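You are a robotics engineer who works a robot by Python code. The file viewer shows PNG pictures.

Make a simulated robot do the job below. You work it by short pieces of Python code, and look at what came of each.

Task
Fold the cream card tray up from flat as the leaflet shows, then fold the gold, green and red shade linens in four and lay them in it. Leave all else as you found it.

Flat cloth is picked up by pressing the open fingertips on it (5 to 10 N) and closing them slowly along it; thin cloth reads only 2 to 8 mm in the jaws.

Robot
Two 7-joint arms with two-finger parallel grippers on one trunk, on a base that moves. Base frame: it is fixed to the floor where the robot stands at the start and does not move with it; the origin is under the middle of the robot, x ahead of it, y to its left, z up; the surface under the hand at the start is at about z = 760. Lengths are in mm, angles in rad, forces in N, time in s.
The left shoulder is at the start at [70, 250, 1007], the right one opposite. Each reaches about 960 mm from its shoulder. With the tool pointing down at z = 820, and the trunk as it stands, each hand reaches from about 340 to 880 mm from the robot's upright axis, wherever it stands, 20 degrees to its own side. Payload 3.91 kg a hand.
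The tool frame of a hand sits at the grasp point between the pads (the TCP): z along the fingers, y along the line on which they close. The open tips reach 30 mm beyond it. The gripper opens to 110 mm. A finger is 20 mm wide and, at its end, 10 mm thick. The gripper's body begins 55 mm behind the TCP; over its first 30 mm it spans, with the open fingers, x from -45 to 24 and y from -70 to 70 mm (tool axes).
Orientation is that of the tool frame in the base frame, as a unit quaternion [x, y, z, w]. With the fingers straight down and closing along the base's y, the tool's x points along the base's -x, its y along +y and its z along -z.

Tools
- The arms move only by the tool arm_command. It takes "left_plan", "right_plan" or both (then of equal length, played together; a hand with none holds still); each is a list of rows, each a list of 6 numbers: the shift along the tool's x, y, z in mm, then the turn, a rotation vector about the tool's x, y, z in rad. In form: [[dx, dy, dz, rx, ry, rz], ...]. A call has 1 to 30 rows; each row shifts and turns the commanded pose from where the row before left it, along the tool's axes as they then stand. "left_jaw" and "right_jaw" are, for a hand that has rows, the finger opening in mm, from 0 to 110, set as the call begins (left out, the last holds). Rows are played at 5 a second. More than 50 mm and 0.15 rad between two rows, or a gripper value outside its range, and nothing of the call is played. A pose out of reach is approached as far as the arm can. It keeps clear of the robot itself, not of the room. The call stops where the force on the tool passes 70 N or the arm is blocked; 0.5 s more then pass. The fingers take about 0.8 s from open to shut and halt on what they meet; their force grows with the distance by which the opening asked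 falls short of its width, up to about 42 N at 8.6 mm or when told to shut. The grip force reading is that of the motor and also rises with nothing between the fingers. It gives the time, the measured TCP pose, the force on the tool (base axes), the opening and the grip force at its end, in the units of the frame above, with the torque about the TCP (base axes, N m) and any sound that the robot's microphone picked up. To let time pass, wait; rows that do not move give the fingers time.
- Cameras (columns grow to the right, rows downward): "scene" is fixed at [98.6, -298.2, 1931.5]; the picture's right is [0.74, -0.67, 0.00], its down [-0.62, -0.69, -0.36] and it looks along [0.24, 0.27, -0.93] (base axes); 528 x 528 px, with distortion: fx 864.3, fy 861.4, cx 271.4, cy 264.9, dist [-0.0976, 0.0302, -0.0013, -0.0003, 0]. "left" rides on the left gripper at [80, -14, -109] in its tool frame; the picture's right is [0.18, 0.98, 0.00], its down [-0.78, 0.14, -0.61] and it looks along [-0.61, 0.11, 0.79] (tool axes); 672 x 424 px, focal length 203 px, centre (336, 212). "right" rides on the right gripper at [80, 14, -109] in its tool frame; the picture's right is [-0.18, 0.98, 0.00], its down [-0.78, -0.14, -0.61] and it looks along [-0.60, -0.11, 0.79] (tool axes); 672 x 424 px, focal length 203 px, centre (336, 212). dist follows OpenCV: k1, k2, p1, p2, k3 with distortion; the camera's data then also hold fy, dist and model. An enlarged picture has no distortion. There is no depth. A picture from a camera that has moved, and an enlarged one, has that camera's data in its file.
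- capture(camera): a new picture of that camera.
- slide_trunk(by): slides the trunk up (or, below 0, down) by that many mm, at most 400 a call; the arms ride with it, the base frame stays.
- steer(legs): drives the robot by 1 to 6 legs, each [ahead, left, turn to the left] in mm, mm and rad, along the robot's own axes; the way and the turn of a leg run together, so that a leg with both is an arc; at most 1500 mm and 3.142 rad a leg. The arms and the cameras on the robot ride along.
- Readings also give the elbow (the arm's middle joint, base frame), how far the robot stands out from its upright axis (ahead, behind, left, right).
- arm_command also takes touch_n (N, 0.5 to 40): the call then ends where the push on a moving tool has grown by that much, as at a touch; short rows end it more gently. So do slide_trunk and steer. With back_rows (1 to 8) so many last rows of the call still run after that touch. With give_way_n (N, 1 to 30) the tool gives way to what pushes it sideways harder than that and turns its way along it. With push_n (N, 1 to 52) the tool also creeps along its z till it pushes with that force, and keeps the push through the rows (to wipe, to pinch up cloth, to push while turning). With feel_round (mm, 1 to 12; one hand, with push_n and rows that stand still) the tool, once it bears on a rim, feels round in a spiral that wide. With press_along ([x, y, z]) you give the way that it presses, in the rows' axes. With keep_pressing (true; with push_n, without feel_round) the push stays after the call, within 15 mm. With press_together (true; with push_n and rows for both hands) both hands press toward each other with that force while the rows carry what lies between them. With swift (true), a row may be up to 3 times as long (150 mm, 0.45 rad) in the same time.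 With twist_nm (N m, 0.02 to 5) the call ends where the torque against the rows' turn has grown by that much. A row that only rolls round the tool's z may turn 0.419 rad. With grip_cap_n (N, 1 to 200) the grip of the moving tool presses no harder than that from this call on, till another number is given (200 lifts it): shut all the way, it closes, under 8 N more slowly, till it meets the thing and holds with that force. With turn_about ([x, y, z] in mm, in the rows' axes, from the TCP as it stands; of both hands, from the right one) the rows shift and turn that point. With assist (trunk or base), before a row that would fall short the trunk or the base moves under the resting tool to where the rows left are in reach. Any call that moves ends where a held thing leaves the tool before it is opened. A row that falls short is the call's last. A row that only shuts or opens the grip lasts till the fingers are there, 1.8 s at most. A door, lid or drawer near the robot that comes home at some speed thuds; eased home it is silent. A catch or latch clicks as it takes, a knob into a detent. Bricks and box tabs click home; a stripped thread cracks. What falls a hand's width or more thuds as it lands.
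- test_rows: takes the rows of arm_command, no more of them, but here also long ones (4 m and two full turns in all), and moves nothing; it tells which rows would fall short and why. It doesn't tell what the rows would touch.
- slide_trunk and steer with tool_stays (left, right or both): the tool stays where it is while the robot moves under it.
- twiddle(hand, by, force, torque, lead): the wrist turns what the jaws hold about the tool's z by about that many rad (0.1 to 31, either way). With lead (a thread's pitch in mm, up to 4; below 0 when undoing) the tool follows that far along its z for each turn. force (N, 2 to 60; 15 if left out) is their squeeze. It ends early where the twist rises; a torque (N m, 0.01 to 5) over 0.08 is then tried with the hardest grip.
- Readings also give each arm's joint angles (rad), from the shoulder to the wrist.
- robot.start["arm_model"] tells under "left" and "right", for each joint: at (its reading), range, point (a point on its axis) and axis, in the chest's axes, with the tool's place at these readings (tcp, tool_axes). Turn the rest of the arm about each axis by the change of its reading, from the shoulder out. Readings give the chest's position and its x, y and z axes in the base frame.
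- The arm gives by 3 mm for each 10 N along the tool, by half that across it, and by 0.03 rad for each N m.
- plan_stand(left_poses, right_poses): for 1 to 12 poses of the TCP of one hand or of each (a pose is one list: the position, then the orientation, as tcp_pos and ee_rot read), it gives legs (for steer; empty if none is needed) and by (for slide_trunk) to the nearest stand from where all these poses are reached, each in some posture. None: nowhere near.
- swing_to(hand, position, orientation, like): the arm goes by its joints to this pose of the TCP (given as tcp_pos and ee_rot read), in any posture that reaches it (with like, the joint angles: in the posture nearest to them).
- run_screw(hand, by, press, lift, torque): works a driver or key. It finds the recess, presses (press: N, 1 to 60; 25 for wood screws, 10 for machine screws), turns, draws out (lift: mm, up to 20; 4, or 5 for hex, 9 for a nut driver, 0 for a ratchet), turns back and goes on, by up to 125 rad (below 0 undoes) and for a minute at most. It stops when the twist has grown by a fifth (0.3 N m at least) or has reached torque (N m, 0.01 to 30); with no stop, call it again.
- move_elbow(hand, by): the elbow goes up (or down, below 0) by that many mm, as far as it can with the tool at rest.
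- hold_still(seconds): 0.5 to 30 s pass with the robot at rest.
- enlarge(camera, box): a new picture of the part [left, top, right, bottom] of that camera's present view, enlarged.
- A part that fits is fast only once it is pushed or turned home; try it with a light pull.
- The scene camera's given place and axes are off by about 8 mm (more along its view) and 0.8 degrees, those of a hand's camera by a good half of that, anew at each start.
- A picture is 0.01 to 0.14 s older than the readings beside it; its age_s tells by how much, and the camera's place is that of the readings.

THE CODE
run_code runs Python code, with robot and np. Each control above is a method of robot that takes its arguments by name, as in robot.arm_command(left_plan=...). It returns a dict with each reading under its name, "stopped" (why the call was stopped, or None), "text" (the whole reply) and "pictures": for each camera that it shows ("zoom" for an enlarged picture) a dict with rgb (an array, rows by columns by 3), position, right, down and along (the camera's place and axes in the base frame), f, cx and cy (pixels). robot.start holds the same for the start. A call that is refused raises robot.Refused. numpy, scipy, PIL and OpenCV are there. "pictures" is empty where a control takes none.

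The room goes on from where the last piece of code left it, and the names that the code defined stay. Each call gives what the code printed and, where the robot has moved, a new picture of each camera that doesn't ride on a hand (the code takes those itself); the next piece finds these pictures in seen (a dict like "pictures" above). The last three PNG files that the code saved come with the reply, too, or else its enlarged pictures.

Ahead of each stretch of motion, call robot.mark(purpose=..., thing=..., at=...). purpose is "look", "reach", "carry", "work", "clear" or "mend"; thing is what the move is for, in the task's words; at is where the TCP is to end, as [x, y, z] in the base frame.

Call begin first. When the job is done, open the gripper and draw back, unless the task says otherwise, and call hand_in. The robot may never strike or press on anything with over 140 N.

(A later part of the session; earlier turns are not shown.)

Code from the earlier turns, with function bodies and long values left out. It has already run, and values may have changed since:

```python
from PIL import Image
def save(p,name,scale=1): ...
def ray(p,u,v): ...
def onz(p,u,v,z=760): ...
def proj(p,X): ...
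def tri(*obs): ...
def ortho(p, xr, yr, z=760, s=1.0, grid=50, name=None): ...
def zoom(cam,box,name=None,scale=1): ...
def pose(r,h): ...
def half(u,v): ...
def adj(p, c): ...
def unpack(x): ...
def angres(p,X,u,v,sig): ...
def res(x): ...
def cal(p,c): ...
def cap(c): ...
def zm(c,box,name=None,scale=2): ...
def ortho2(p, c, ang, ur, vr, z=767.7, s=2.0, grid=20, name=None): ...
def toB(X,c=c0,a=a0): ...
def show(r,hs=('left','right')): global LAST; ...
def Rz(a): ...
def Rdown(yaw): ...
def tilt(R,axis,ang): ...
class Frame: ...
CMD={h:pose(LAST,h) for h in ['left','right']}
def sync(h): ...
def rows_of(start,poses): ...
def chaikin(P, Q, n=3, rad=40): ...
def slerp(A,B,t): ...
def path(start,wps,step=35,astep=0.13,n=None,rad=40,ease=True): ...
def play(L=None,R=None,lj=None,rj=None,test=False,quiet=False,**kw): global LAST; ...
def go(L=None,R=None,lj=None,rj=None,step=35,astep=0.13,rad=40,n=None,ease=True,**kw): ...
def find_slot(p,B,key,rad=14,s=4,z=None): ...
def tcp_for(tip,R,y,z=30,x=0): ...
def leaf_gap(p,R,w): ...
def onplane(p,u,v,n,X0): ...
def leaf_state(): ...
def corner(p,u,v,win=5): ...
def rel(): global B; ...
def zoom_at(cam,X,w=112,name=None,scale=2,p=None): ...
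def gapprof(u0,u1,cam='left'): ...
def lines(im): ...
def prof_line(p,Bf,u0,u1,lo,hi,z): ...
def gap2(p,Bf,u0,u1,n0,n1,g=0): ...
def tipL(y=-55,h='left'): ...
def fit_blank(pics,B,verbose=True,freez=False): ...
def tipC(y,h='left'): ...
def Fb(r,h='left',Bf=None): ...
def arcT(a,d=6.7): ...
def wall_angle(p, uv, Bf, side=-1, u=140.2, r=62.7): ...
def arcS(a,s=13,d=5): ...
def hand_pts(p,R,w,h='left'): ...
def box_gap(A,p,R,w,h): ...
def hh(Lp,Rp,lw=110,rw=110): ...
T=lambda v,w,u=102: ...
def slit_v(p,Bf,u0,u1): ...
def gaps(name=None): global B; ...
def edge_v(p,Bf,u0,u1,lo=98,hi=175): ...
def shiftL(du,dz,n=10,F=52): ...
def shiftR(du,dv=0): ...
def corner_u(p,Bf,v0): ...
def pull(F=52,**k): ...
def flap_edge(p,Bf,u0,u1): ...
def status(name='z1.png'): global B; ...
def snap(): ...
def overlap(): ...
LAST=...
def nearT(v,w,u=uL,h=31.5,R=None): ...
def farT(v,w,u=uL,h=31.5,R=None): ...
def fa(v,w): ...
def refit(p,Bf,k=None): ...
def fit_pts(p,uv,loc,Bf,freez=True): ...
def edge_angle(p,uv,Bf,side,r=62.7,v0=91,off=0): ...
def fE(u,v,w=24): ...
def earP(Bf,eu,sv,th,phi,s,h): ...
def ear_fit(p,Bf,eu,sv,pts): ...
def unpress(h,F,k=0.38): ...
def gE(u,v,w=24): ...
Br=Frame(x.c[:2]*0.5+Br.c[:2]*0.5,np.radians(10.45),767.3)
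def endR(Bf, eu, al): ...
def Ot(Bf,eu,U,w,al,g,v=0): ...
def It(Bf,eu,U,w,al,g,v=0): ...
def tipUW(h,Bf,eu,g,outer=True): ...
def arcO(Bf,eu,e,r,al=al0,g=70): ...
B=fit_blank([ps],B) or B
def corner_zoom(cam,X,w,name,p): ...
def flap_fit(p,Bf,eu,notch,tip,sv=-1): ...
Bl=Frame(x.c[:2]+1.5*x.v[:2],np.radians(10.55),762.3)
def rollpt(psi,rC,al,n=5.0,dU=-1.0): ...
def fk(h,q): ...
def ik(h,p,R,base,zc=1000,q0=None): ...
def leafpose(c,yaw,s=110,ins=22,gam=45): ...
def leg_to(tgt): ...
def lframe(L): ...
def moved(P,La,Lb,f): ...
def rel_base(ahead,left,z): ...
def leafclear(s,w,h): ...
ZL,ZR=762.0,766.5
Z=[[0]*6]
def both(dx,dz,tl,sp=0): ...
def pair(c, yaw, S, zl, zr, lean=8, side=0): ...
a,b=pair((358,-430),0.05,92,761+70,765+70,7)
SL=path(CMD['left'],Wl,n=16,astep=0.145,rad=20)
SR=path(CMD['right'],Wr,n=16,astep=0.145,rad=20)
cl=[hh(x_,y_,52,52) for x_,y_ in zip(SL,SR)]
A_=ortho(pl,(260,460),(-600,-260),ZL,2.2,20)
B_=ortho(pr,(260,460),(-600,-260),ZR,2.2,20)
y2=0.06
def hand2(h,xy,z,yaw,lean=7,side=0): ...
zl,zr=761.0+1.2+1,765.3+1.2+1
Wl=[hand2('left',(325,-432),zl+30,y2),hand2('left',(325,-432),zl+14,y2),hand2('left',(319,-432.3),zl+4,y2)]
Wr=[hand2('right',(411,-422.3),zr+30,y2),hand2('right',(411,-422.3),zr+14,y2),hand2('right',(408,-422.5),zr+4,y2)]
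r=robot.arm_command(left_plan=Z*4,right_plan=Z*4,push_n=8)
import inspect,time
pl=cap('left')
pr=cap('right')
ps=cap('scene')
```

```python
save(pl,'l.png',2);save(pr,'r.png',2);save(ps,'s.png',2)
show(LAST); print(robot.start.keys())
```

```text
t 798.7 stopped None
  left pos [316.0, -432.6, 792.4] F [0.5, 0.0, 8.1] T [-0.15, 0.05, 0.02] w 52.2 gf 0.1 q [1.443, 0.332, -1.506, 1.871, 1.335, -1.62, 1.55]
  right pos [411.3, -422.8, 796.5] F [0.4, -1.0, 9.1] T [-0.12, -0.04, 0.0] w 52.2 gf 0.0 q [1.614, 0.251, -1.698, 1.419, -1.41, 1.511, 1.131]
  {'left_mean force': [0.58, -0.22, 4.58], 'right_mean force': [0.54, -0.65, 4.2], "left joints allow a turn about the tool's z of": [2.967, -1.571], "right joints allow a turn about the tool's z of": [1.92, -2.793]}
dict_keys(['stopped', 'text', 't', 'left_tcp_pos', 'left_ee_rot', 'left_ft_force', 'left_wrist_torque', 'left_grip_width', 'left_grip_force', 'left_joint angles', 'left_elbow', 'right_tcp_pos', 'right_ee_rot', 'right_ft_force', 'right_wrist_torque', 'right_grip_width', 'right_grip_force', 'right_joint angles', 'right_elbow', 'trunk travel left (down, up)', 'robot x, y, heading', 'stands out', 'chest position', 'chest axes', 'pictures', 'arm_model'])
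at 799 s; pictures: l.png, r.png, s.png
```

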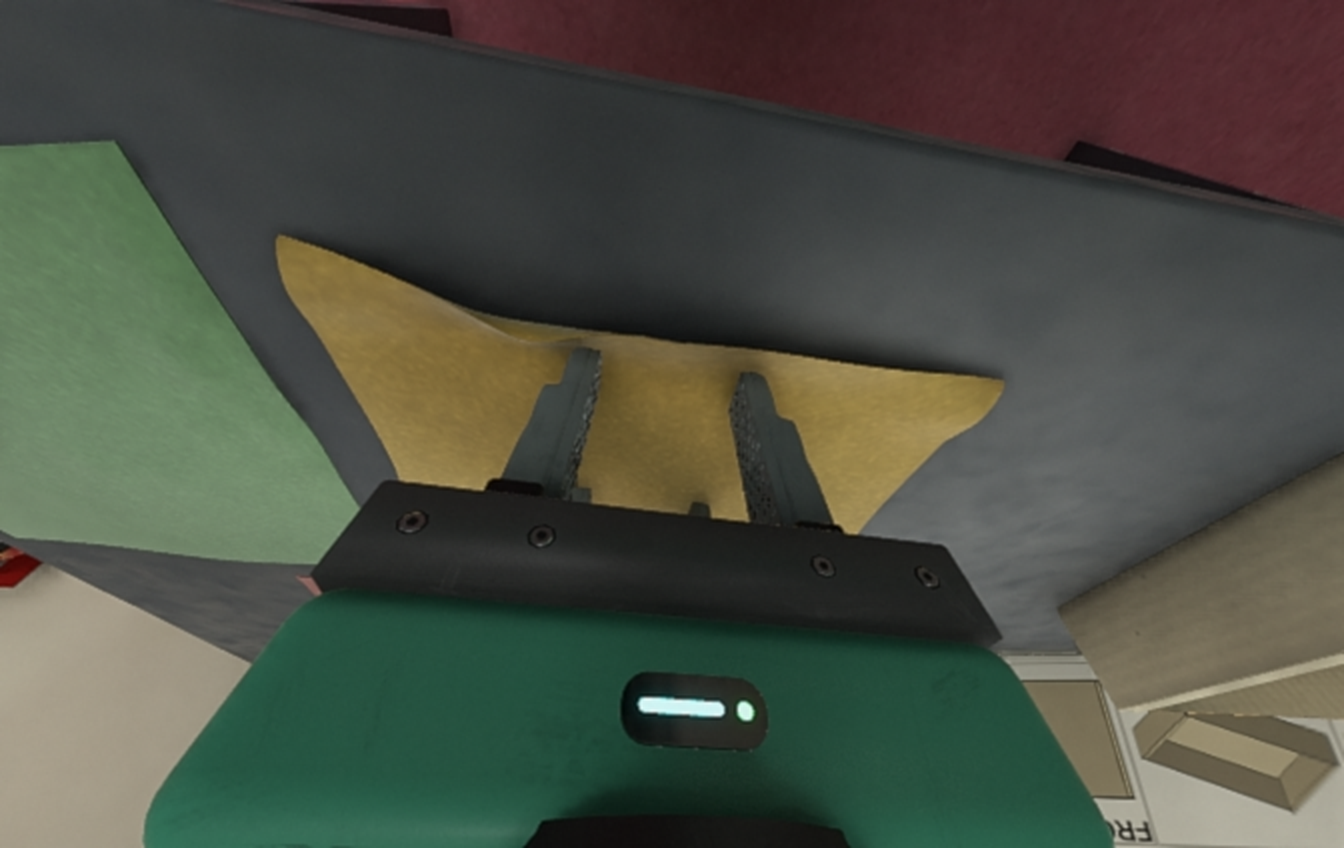

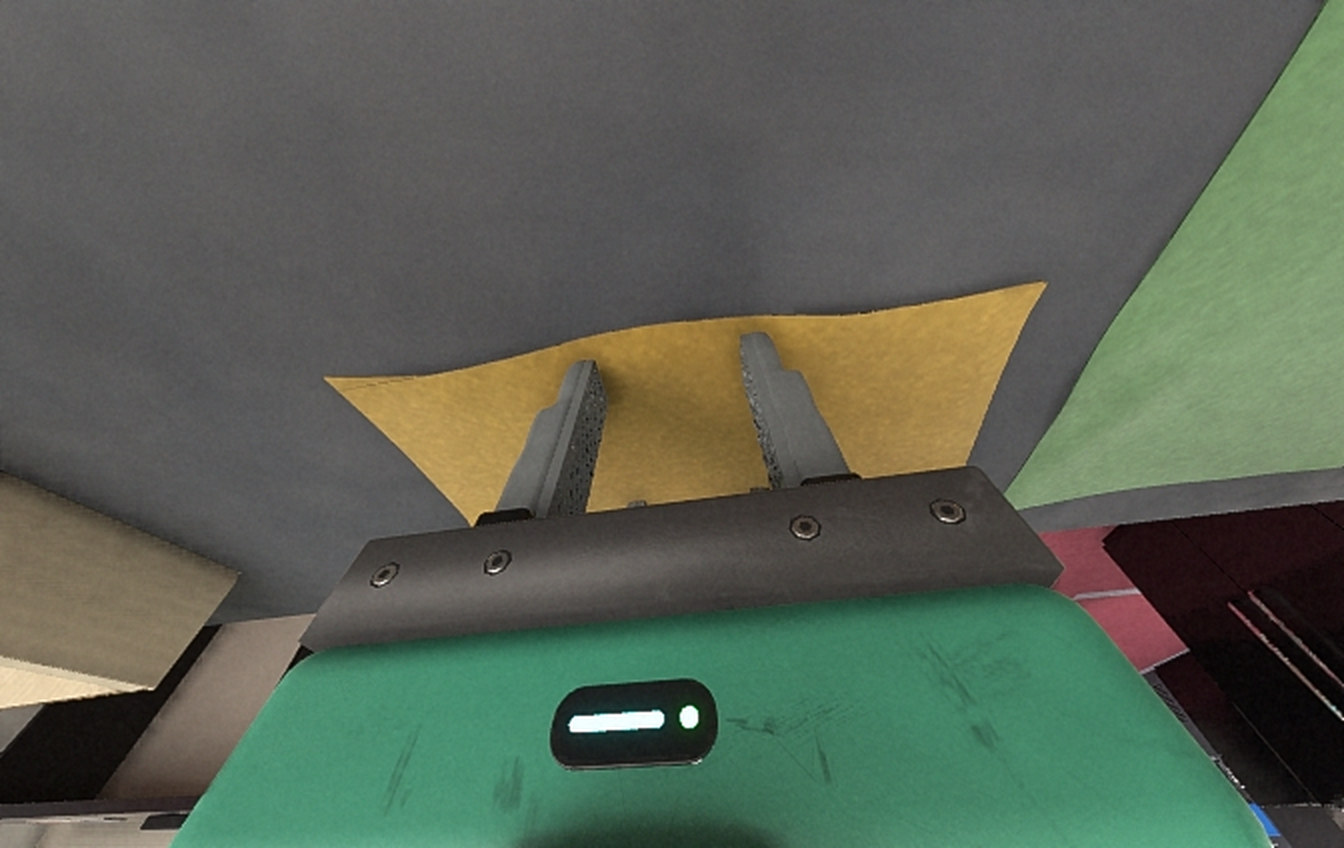

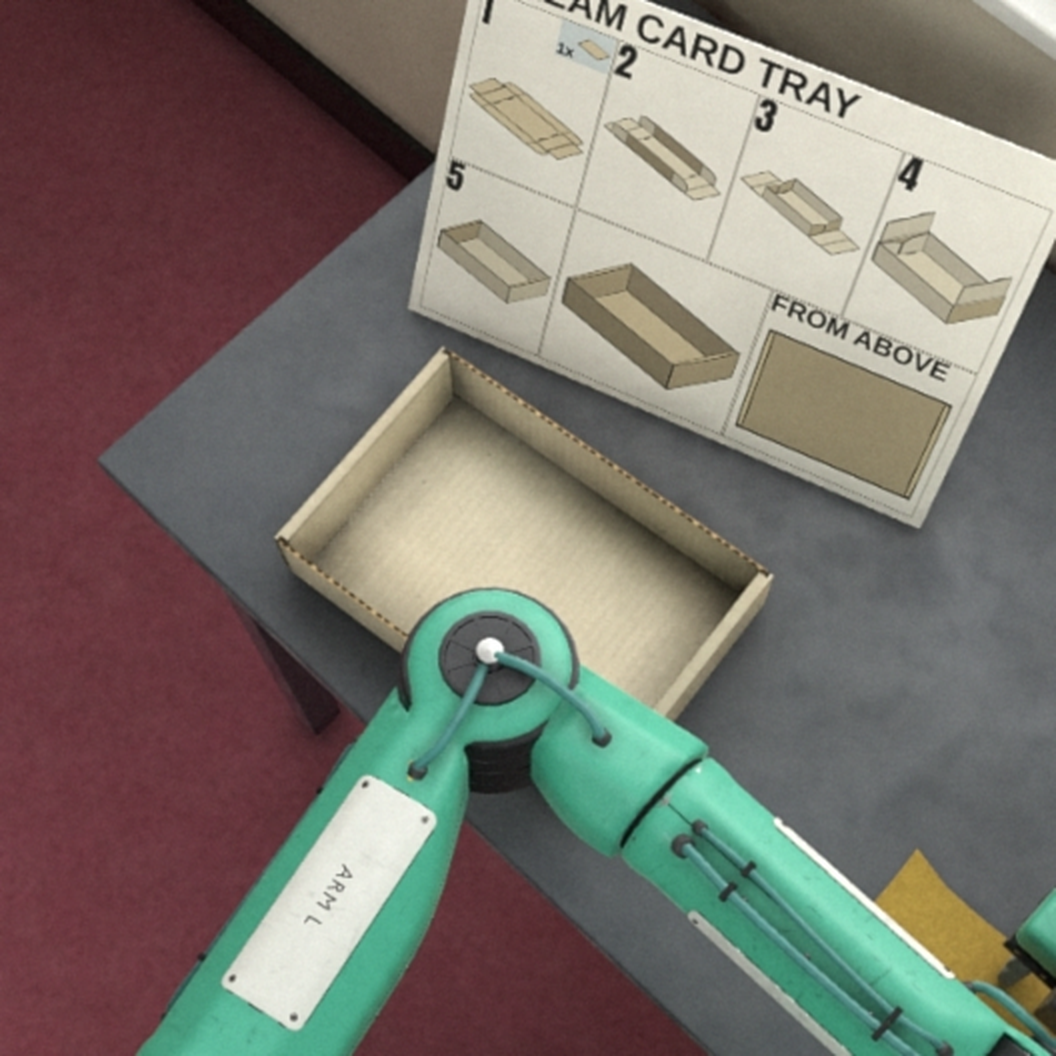

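```python
robot.mark(purpose='work',thing='gold linen: pinch the cross middle line for the second fold',at=[316,-432.6,792])
r=robot.arm_command(left_plan=Z*8,right_plan=Z*8,push_n=7,left_jaw=0,right_jaw=0,grip_cap_n=7.5)
show(r)
pl=cap('left');pr=cap('right')
save(pl,'l.png',2);save(pr,'r.png',2)
```

```text
t 803.6 stopped None
  left pos [316.2, -432.1, 792.0] F [1.8, 0.3, 8.7] T [0.13, 0.02, 0.01] w 9.7 gf 6.7 q [1.443, 0.33, -1.508, 1.871, 1.326, -1.623, 1.546]
  right pos [410.6, -422.8, 796.6] F [-1.1, -0.2, 6.4] T [0.01, -0.03, -0.01] w 7.8 gf 6.8 q [1.614, 0.253, -1.696, 1.422, -1.41, 1.511, 1.133]
  {'left_mean force': [1.84, 0.19, 7.31], 'right_mean force': [-1.31, -0.3, 7.17], "left joints allow a turn about the tool's z of": [2.967, -1.571], "right joints allow a turn about the tool's z of": [1.92, -2.793]}
at 804 s; pictures: scene, l.png, r.png
```

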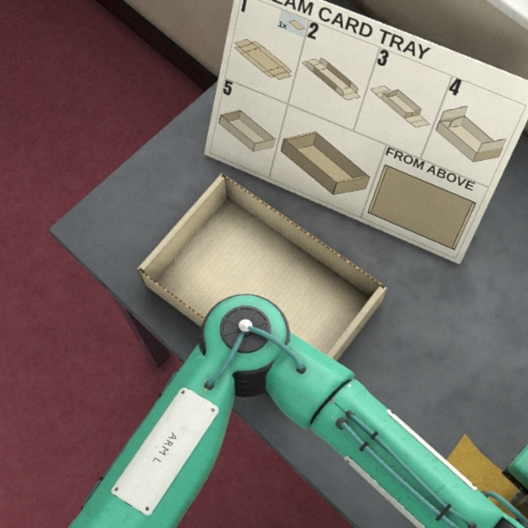

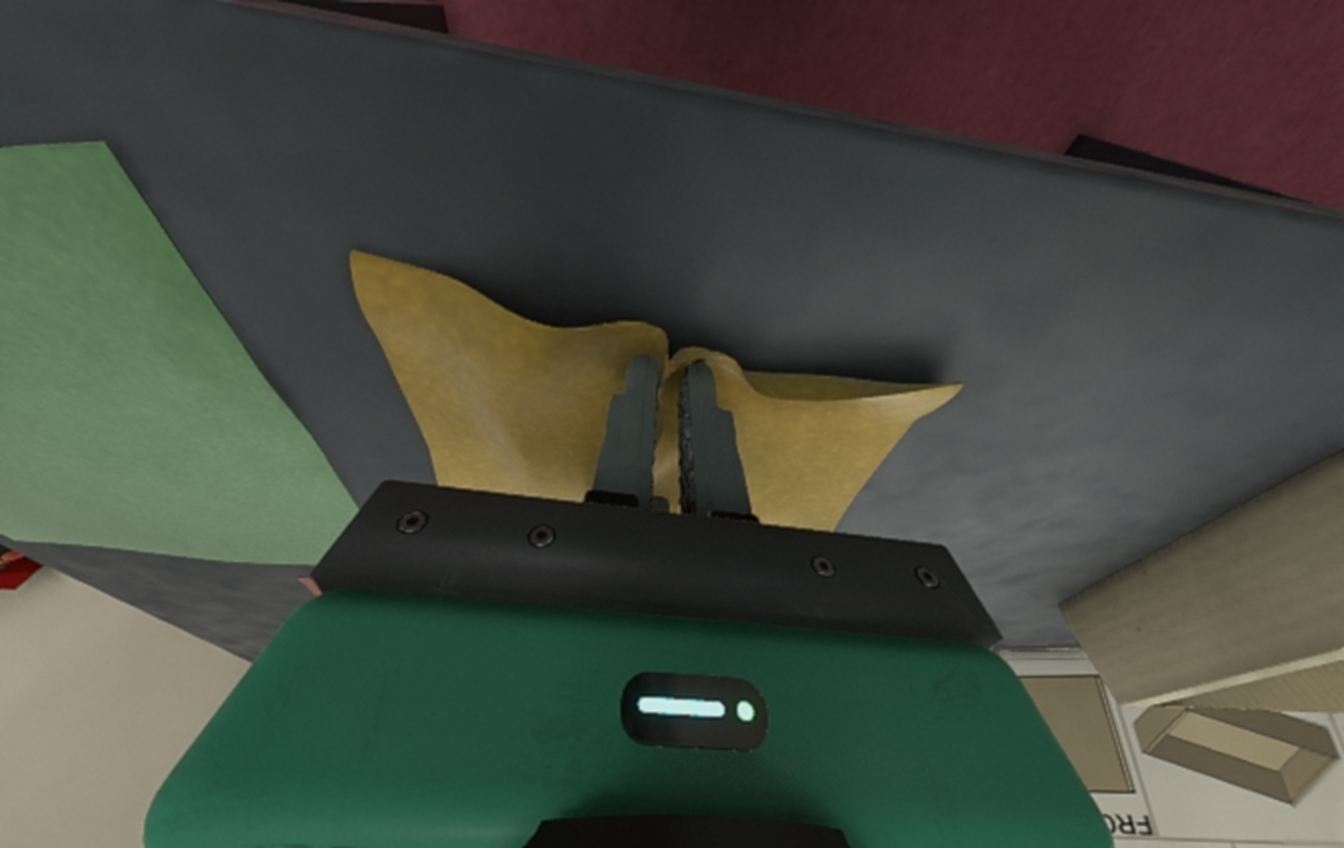

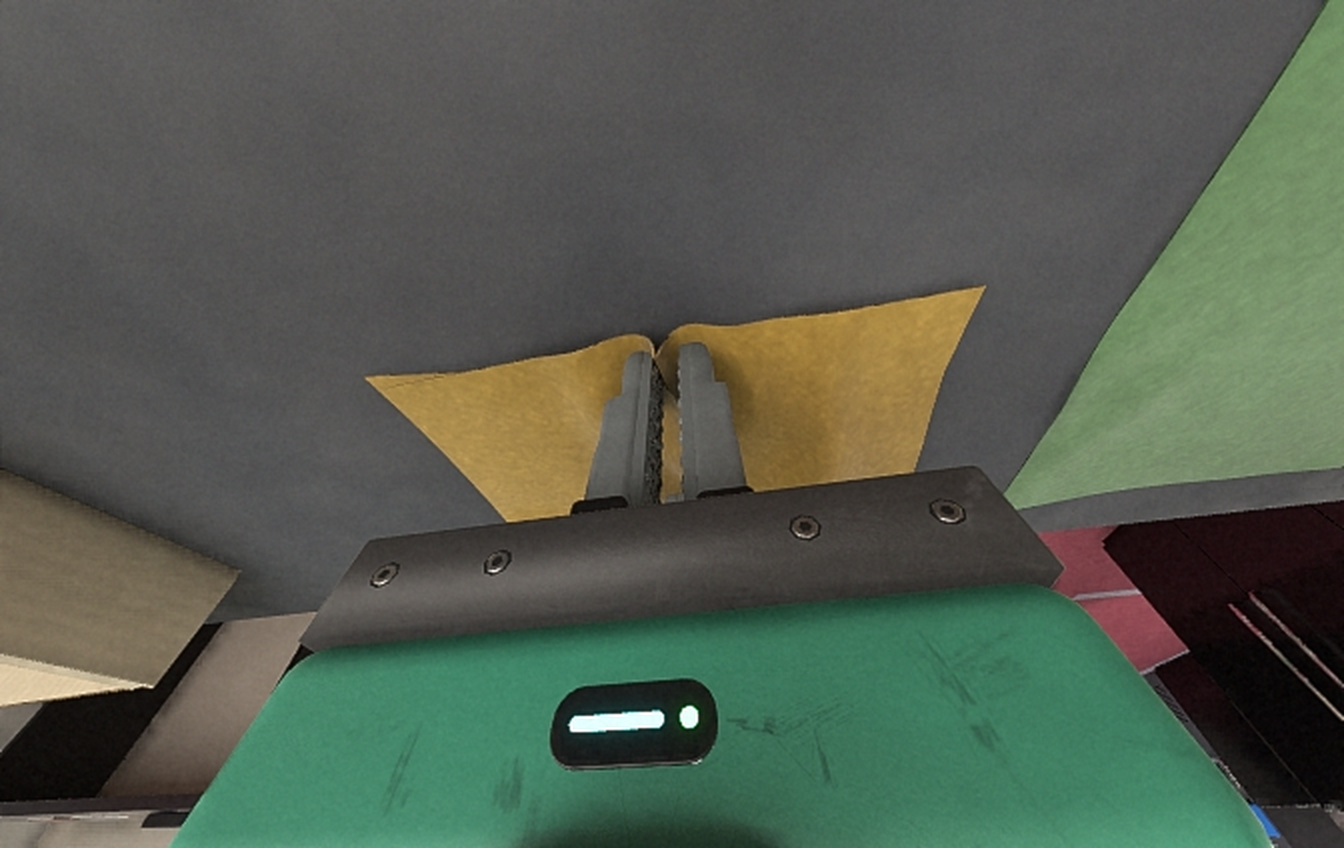

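```python
a=zm('left',[280,140,400,260],'l.png',1);b=zm('right',[275,140,395,260],'r.png',1)
```

```text
at 804 s; pictures: l.png, r.png
```

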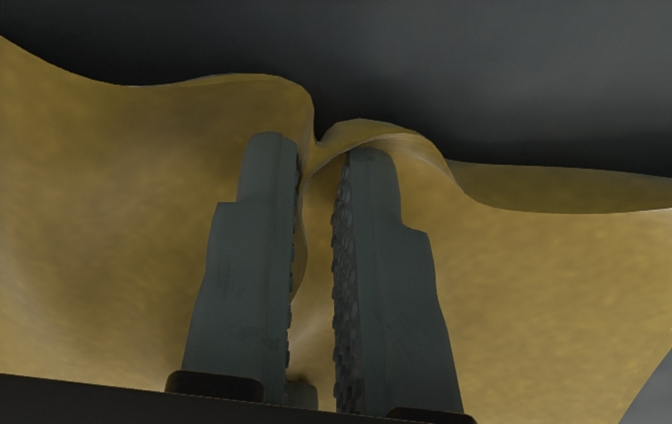

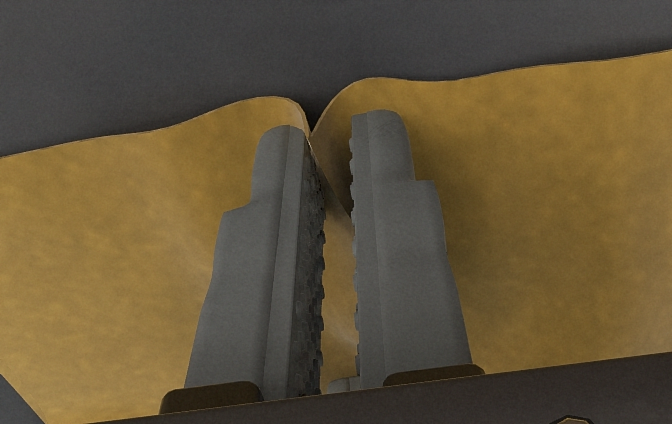

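```python
ps=zm('scene',[120,160,400,440],'s.png',2)
print(ps['rgb'].shape)
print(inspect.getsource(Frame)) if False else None
print(B.c,B.a if hasattr(B,'a') else '',Br.c,Bl.c, B.__dict__,Br.__dict__,Bl.__dict__)
im=ortho(ps,(200,500),(-160,220),z=831,s=3,grid=50,name='o.png')
```

```text
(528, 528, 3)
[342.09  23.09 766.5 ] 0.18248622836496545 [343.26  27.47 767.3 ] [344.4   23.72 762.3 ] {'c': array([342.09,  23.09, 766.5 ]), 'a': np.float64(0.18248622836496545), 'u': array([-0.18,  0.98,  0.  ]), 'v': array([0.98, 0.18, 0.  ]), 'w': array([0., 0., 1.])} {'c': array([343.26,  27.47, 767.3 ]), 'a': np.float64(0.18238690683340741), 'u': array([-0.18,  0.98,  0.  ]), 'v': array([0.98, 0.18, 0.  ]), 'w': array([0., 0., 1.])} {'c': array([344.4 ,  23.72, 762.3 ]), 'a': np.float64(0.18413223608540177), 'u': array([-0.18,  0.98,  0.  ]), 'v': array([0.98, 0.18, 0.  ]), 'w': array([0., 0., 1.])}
at 804 s; pictures: s.png, o.png
```

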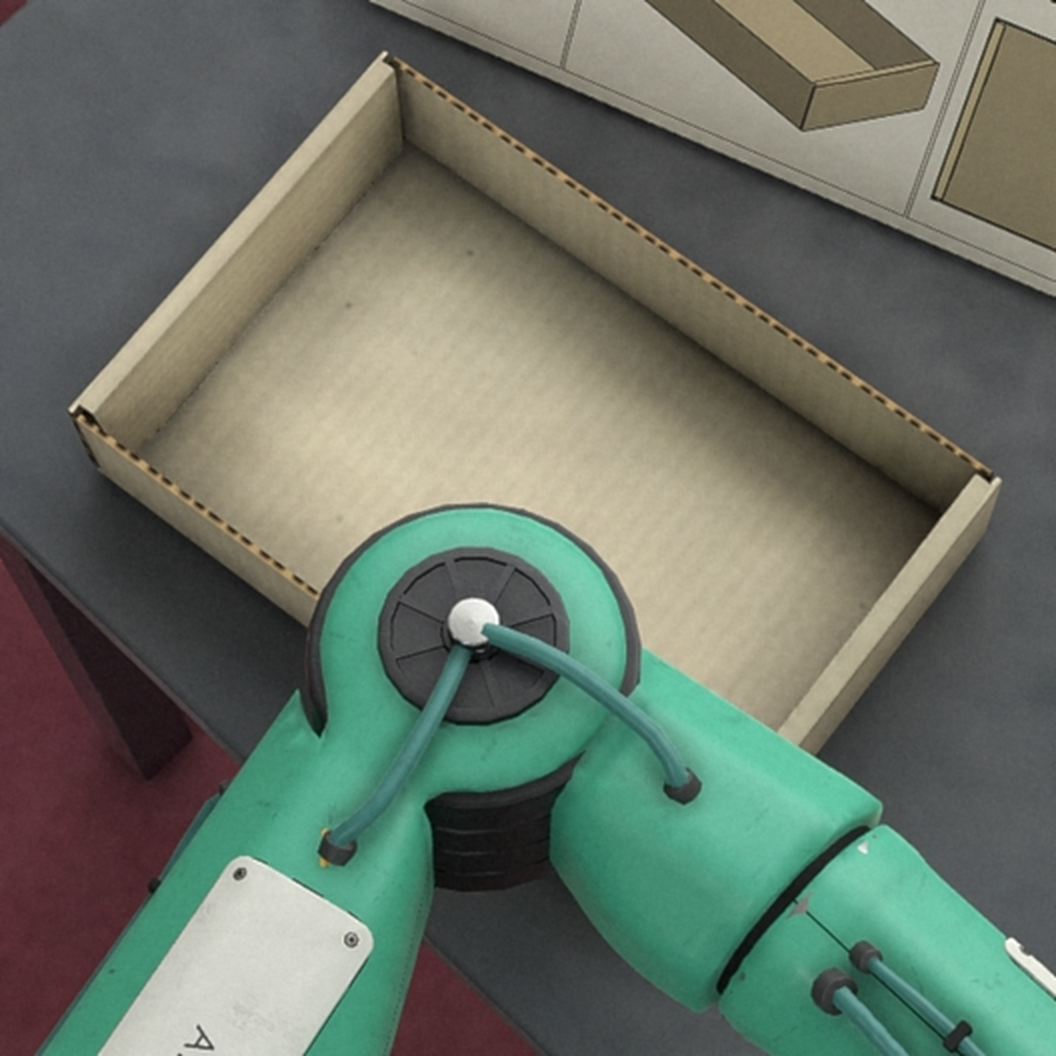

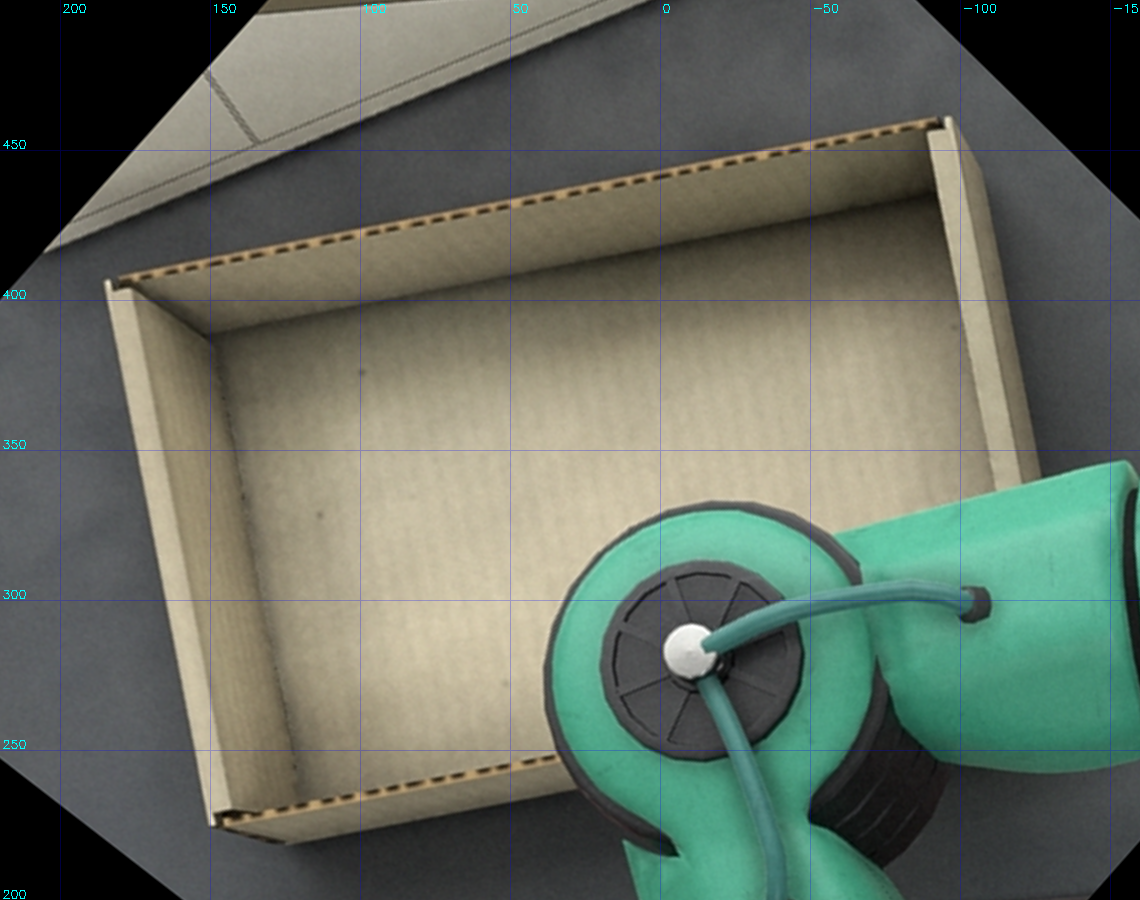

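```python
TY=Frame((343.0,26.7,766.5),np.radians(11.0))
def dense(p,R,w,h):
    pts=[]
    for s in(-1,1):
        for x in np.linspace(-10,10,3):
            for z in np.linspace(30,-50,12): pts.append((x,s*(w/2+np.interp(-z,[-30,-5,45,50],[9,17,22,26])),z))
    for x in np.linspace(-45,25,8):
        for y in np.linspace(-71,71,15):
            for z in np.linspace(-55,-160,15):
                if x in(-45,25) or abs(y)==71 or z==-55: pts.append((x,y,z))
    cy=-14 if h=='left' else 14
    for x in np.linspace(25,102,7):
        for y in np.linspace(-18,18,3):
            for z in(-98,-120,-140): pts.append((x,cy+y,z))
    return p+np.array(pts)@R.T
def trayclear(s,w,h,T=None):
    T=T or TY
    P=dense(*s,w,h)-T.c; u=P@T.u; v=P@T.v; z=P[:,2]-(0 if h=='right' else -4.3)
    def bd(lo,hi):
        d=np.maximum(np.stack([lo[0]-u,lo[1]-v,lo[2]-z]),np.stack([u-hi[0],v-hi[1],z-hi[2]]))
        return np.where((d>0).any(0),np.linalg.norm(np.maximum(d,0),axis=0),d.max(0)).min()
    return [round(bd(*b)) for b in(((135,-93,-5),(145,93,66)),((-145,-93,-5),(-135,93,66)),((-145,-93,-5),(145,-89,66)),((-145,89,-5),(145,93,66)))]
def tp(u,dz,side,S=92,v=0,T=None,dyaw=0):
    T=T or TY
    c=T.c+u*T.u+v*T.v
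    return pair(c[:2],T.a+dyaw,S,762.3+dz,766.7+dz,7,side)
for u,dz,sd in[(126,112,0),(120,100,-14),(70,58,-28),(25,22,-35),(10,12,-35),(10,12,-40),(10,12,-30),(-15,14,-30),(-15,14,-25),(-20,16,-22),(-20,40,-25)]:
    a,b=tp(u,dz,sd); print(u,dz,sd,trayclear(a,18,'left'),trayclear(b,18,'right'),hh(a,b,18,18),leafclear(b,18,'right'))
```

```text
126 112 0 [45, 229, 56, 134] [45, 229, 134, 56] 23 96
120 100 -14 [37, 192, 44, 129] [37, 192, 129, 44] 23 95
70 58 -28 [49, 106, 30, 108] [49, 106, 108, 30] 23 80
25 22 -35 [95, 35, 5, 101] [95, 35, 101, 5] 23 67
10 12 -35 [110, 17, 4, 101] [110, 17, 101, 4] 23 65
10 12 -40 [110, 5, 2, 101] [110, 5, 101, 2] 23 62
10 12 -30 [109, 28, 5, 101] [109, 28, 101, 5] 23 67
-15 14 -30 [134, 7, 6, 101] [134, 7, 101, 6] 23 73
-15 14 -25 [131, 16, 7, 101] [131, 16, 101, 7] 23 75
-20 16 -22 [130, 17, 8, 101] [131, 17, 101, 8] 23 78
-20 40 -25 [138, 24, 19, 104] [138, 24, 104, 20] 23 89
at 804 s; pictures: none, as the robot has not moved
```

```python
def tp(u,dz,side,S=91,v=0,T=None,dyaw=0,lean=5.5):
    T=T or TY
    c=T.c+u*T.u+v*T.v
    return pair(c[:2],T.a+dyaw,S,762.3+dz,766.7+dz,lean,side)
def frombase(s,base):
    x,y,th=LAST['robot x, y, heading']; M=Rz(th-base[2])
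    return (M@(s[0]-[base[0],base[1],0])+[x,y,0],M@s[1])
def test_from(base,seqs):
    L=[frombase(a,base) for a,b in seqs]; R=[frombase(b,base) for a,b in seqs]
    t=robot.test_rows(left_plan=rows_of(CMD['left'],L),right_plan=rows_of(CMD['right'],R)); return t['text']
def base_at(ub,d,dth=0):
    c=TY.c+ub*TY.u-d*TY.v; return (c[0],c[1],TY.a+dth)
lay=[(110,200,0),(118,130,0),(120,105,-10),(70,58,-28),(25,22,-35),(8,12,-36),(-18,14,-27),(-22,40,-25),(-20,130,-15)]
for u,dz,sd in lay:
    a,b=tp(u,dz,sd); print(u,dz,sd,trayclear(a,18,'left'),trayclear(b,18,'right'),hh(a,b,18,18),leafclear(b,18,'right'))
for sg in(1,-1):
  for ub in(-60,-20,20):
    b=base_at(sg*ub,560); print(sg,ub,np.round(b,2),test_from(b,[tp(sg*u,dz,sg*sd) for u,dz,sd in lay])[:600])
```

```text
110 200 0 [133, 263, 137, 184] [133, 263, 184, 137] 17 147
118 130 0 [63, 234, 71, 141] [63, 234, 141, 72] 17 111
120 105 -10 [41, 202, 49, 130] [41, 202, 130, 49] 17 101
70 58 -28 [49, 106, 31, 105] [49, 106, 105, 31] 17 85
25 22 -35 [95, 35, 8, 98] [95, 35, 98, 8] 17 71
8 12 -36 [112, 13, 7, 98] [112, 13, 98, 7] 17 69
-18 14 -27 [137, 10, 9, 98] [137, 10, 98, 9] 17 79
-22 40 -25 [140, 23, 21, 101] [140, 23, 101, 21] 17 94
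-20 130 -15 [153, 114, 67, 138] [153, 114, 138, 68] 17 140
1 -60 [-195.26 -139.05    0.19] every row is in reach
1 -20 [-202.9   -99.79    0.19] every row is in reach
1 20 [-210.53  -60.52    0.19] every row is in reach
-1 -60 [-218.16  -21.26    0.19] every row is in reach
-1 -20 [-210.53  -60.52    0.19] every row is in reach
-1 20 [-202.9   -99.79    0.19] every row is in reach
at 804 s; pictures: scene
```

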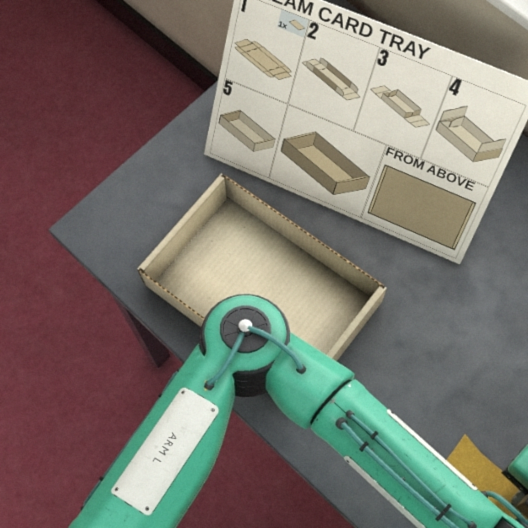

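```python
print(LAST['chest position'])
zc=LAST['chest position'][2]
for sg,ub in((1,10),(-1,10)):
    b=base_at(sg*ub,560)
    q={h:None for h in('left','right')}
    for u,dz,sd in lay:
        S_=dict(zip(('left','right'),tp(sg*u,dz,sg*sd))); o_=[]
        for h in q:
            q[h],e=ik(h,*S_[h],b,zc,q[h]); P=np.array(fk(h,q[h])[2])@Rz(b[2]).T+[b[0],b[1],zc]
            o_.append((h[0],e,q[h][[1,3,5]].tolist(),np.round(TY.inv(P[3])).tolist(),np.round(TY.inv(P[5])).tolist()))
        print(sg,u,dz,sd,o_)
```

```text
[-193.7, -444.1, 1011.1]
1 110 200 0 [('l', 0.0, [0.54, 1.89, -1.87], [450.0, -144.0, 294.0], [108.0, -66.0, 414.0]), ('r', 0.0, [-0.02, 1.07, 1.76], [-212.0, -110.0, 357.0], [107.0, 69.0, 416.0])]
1 118 130 0 [('l', 0.0, [0.59, 1.97, -1.79], [467.0, -151.0, 258.0], [116.0, -69.0, 346.0]), ('r', 0.0, [-0.02, 1.13, 1.67], [-212.0, -102.0, 325.0], [118.0, 66.0, 350.0])]
1 120 105 -10 [('l', 0.0, [0.52, 1.94, -1.88], [442.0, -137.0, 260.0], [83.0, -65.0, 315.0]), ('r', 0.0, [0.08, 1.24, 1.51], [-252.0, -96.0, 294.0], [80.0, 68.0, 319.0])]
1 70 58 -28 [('l', 0.0, [0.24, 1.77, -1.96], [336.0, -102.0, 280.0], [-31.0, -64.0, 247.0]), ('r', 0.0, [0.35, 1.47, 1.25], [-358.0, -111.0, 229.0], [-35.0, 69.0, 254.0])]
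1 25 22 -35 [('l', 0.0, [0.05, 1.62, -1.96], [261.0, -94.0, 278.0], [-100.0, -67.0, 200.0]), ('r', 0.0, [0.49, 1.55, 1.15], [-410.0, -136.0, 187.0], [-100.0, 66.0, 198.0])]
1 8 12 -36 [('l', 0.0, [-0.01, 1.56, -1.96], [237.0, -94.0, 269.0], [-123.0, -68.0, 184.0]), ('r', 0.0, [0.53, 1.56, 1.14], [-425.0, -144.0, 182.0], [-121.0, 67.0, 191.0])]
1 -18 14 -27 [('l', 0.0, [0.02, 1.58, -1.87], [249.0, -94.0, 267.0], [-116.0, -66.0, 206.0]), ('r', 0.0, [0.53, 1.57, 1.24], [-425.0, -141.0, 205.0], [-117.0, 65.0, 211.0])]
1 -22 40 -25 [('l', 0.0, [0.03, 1.59, -1.88], [253.0, -95.0, 280.0], [-114.0, -66.0, 234.0]), ('r', 0.0, [0.53, 1.57, 1.3], [-425.0, -139.0, 223.0], [-117.0, 66.0, 239.0])]
1 -20 130 -15 [('l', 0.0, [0.13, 1.65, -1.87], [292.0, -101.0, 318.0], [-76.0, -66.0, 340.0]), ('r', 0.0, [0.43, 1.5, 1.52], [-388.0, -124.0, 289.0], [-74.0, 66.0, 340.0])]
-1 110 200 0 [('l', 0.0, [0.06, 1.55, -1.85], [245.0, -98.0, 307.0], [-109.0, -64.0, 412.0]), ('r', 0.0, [0.44, 1.44, 1.78], [-412.0, -139.0, 352.0], [-111.0, 67.0, 419.0])]
-1 118 130 0 [('l', 0.0, [0.06, 1.6, -1.77], [245.0, -94.0, 270.0], [-117.0, -67.0, 346.0]), ('r', 0.0, [0.48, 1.52, 1.69], [-427.0, -138.0, 321.0], [-118.0, 65.0, 350.0])]
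-1 120 105 -10 [('l', 0.0, [0.14, 1.7, -1.62], [277.0, -95.0, 235.0], [-83.0, -69.0, 319.0]), ('r', 0.0, [0.4, 1.49, 1.75], [-397.0, -125.0, 322.0], [-81.0, 67.0, 319.0])]
-1 70 58 -28 [('l', 0.0, [0.42, 1.92, -1.33], [386.0, -131.0, 156.0], [33.0, -66.0, 247.0]), ('r', 0.0, [0.13, 1.33, 1.88], [-292.0, -100.0, 313.0], [34.0, 65.0, 251.0])]
-1 25 22 -35 [('l', 0.0, [0.59, 2.0, -1.18], [447.0, -174.0, 122.0], [101.0, -68.0, 199.0]), ('r', 0.0, [-0.05, 1.15, 1.92], [-221.0, -97.0, 288.0], [100.0, 68.0, 204.0])]
-1 8 12 -36 [('l', 0.0, [0.64, 2.01, -1.15], [464.0, -187.0, 116.0], [120.0, -67.0, 185.0]), ('r', 0.0, [-0.11, 1.09, 1.93], [-197.0, -100.0, 279.0], [123.0, 65.0, 190.0])]
-1 -18 14 -27 [('l', 0.0, [0.64, 2.01, -1.28], [464.0, -179.0, 138.0], [118.0, -65.0, 205.0]), ('r', 0.0, [-0.08, 1.11, 1.84], [-209.0, -98.0, 277.0], [116.0, 67.0, 206.0])]
-1 -22 40 -25 [('l', 0.0, [0.63, 2.02, -1.35], [461.0, -171.0, 156.0], [114.0, -68.0, 235.0]), ('r', 0.0, [-0.07, 1.12, 1.85], [-212.0, -99.0, 293.0], [115.0, 66.0, 241.0])]
-1 -20 130 -15 [('l', 0.0, [0.52, 1.95, -1.6], [423.0, -137.0, 228.0], [76.0, -68.0, 337.0]), ('r', 0.0, [0.03, 1.19, 1.85], [-252.0, -104.0, 336.0], [78.0, 66.0, 342.0])]
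at 804 s; pictures: none, as the robot has not moved
```

```python
def pr2(c,yaw,dz,side=0,S=88.5,lean=6,off=2.0):
    a,b=pair(c,yaw,S,762.3+dz,766.7+dz,lean,side); n=np.array([-np.sin(yaw),np.cos(yaw),0])
    return (a[0]-off*n,a[1]),(b[0]+off*n,b[1])
def tp(u,dz,side,v=0,T=None,dyaw=0,**k):
    T=T or TY; c=T.c+u*T.u+v*T.v
    return pr2(c[:2],T.a+dyaw,dz,side,**k)
def go2(seq,**k): return go(L=[a for a,b in seq],R=[b for a,b in seq],**k)
unpress('left',8.0,0.42); unpress('right',7.0,0.49)
c0=(363.5,-427.4)
seq=[pr2(c0,0.06,8,lean=7),pr2(c0,0.06,120,lean=6.5),pr2((362,-405),0.05,205)]
print(seq[0][0][0],seq[0][1][0],CMD['left'][0],CMD['right'][0],[hh(a,b,8,8) for a,b in seq])
t=go2(seq,test=True)
if 'every row' in t['text']:
    robot.mark(purpose='work',thing='gold linen: lift it by its middle so it folds in four',at=seq[-1][0][0].tolist())
    r=go2(seq,step=22,lj=0,rj=0,grip_cap_n=22)
    pl=cap('left');pr=cap('right');save(pl,'l.png',2);save(pr,'r.png',2)
    zm('scene',[368,368,528,528],'s.png',2)
```

```text
[ 315.8  -432.27  800.08] [ 411.2  -422.53  804.48] [ 316.2  -432.1   788.64] [ 410.6  -422.8   793.17] [19, 18, 16]
every row is in reach
t 806.8 stopped None
  left pos [314.2, -409.4, 996.5] F [1.5, -0.4, 0.0] T [0.06, -0.06, 0.02] w 2.2 gf 19.3 q [1.812, 0.363, -1.382, 1.803, 1.745, -1.77, 1.478]
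  right pos [408.4, -400.3, 1001.5] F [-1.8, -0.5, -0.9] T [0.04, 0.02, -0.01] w 3.6 gf 23.4 q [1.874, 0.18, -1.546, 1.29, -1.216, 1.768, 1.138]
  {"left joints allow a turn about the tool's z of": [2.967, -1.571], "right joints allow a turn about the tool's z of": [1.92, -2.793]}
  err left [-0.57 -0.03 -0.64] 0.0024
  err right [-0.83  0.33 -0.04] 0.0048
at 807 s; pictures: scene, l.png, r.png, s.png
```

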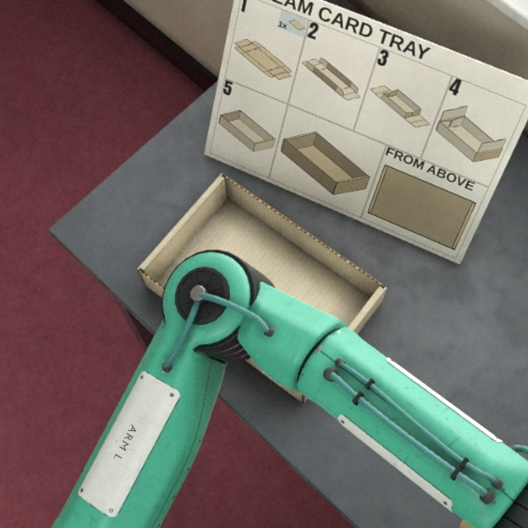

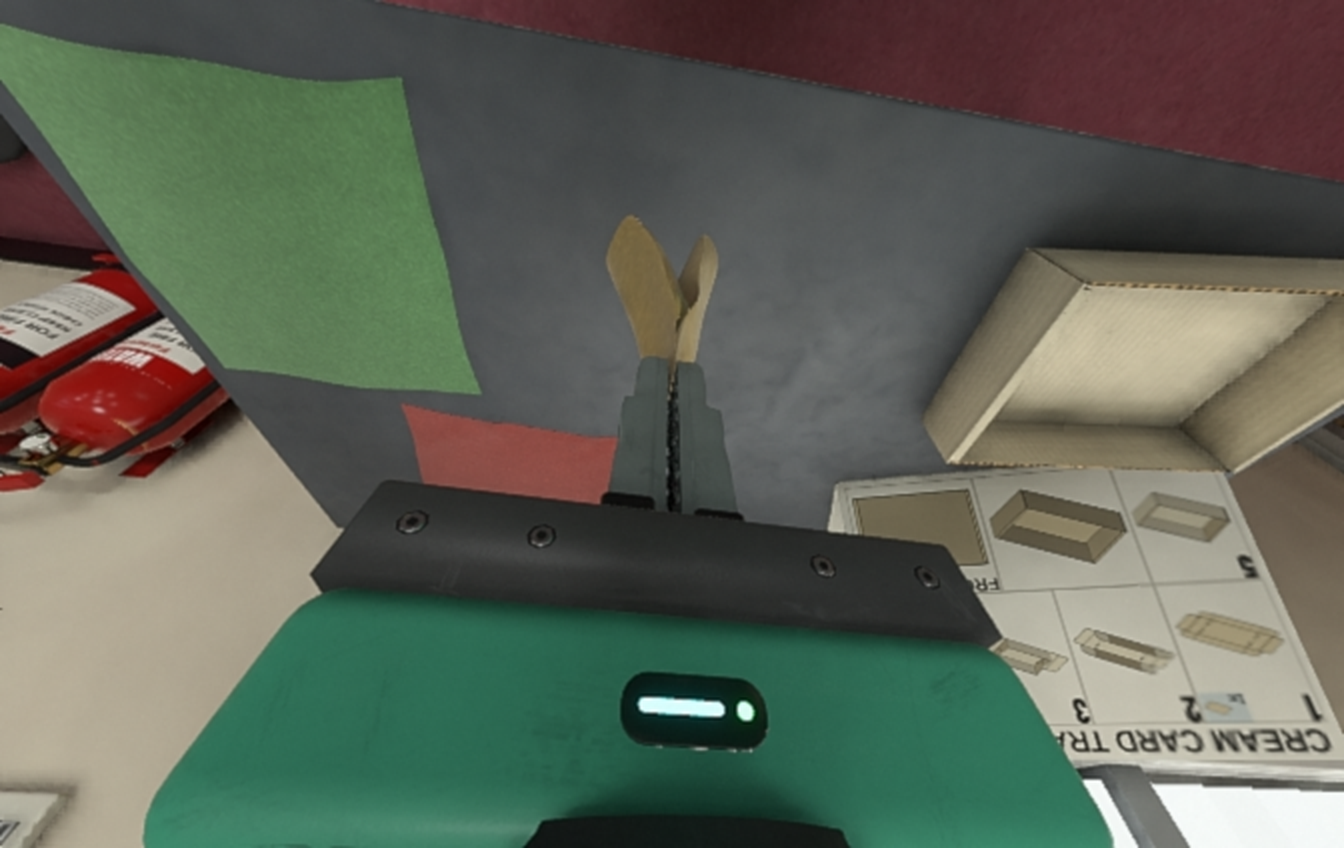

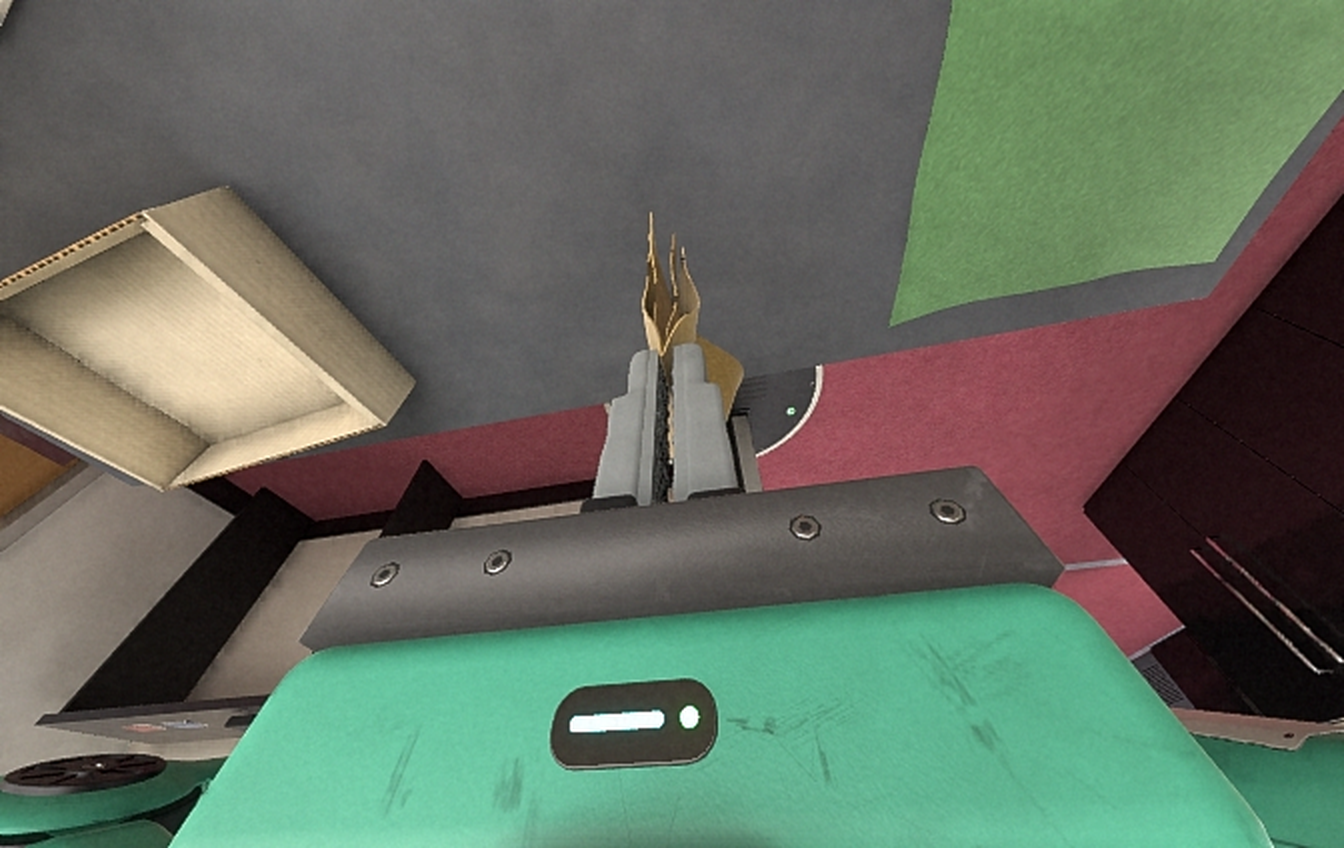

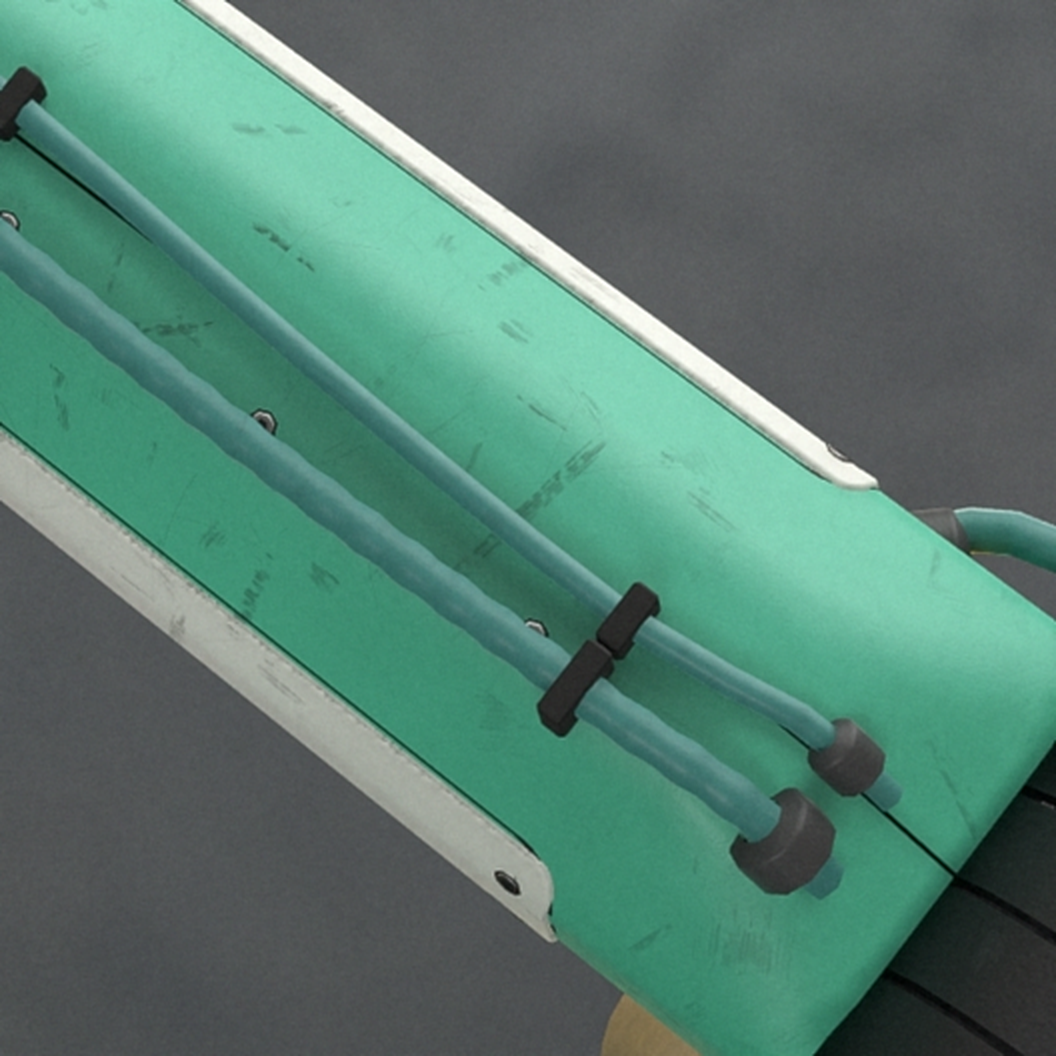

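```python
a=zm('left',[250,90,420,200],'l.png',2);b=zm('right',[250,90,420,240],'r.png',2)
tipl=CMD['left'][0]+CMD['left'][1]@[0,0,30]
for nm,uv in(('A',(632,217)),('B',(707,236)),('A2',(608,262)),('B2',(718,262))):
    print(nm,[np.round(onz(pl,*half(*uv),tipl[2]-d)-tipl) for d in(70,90,108)])
tipr=CMD['right'][0]+CMD['right'][1]@[0,0,30]
for nm,uv in(('A',(651,213)),('B',(674,235)),('C',(684,247))):
    print(nm,[np.round(onz(pr,*half(*uv),tipr[2]-d)-tipr) for d in(90,108,120)])
```

```text
A [array([-35., -27., -70.]), array([-29., -28., -90.]), array([ -23.,  -29., -108.])]
B [array([-35.,   9., -70.]), array([-29.,  11., -90.]), array([ -23.,   14., -108.])]
A2 [array([-12., -35., -70.]), array([ -4., -37., -90.]), array([   4.,  -39., -108.])]
B2 [array([-25.,  17., -70.]), array([-17.,  21., -90.]), array([ -10.,   24., -108.])]
A [array([ 31.,   6., -90.]), array([  25.,    7., -108.]), array([  22.,    8., -120.])]
B [array([ 19.,  -4., -90.]), array([  13.,   -4., -108.]), array([   9.,   -4., -120.])]
C [array([ 12.,  -9., -90.]), array([   6.,   -9., -108.]), array([   1.,   -9., -120.])]
at 807 s; pictures: l.png, r.png
```

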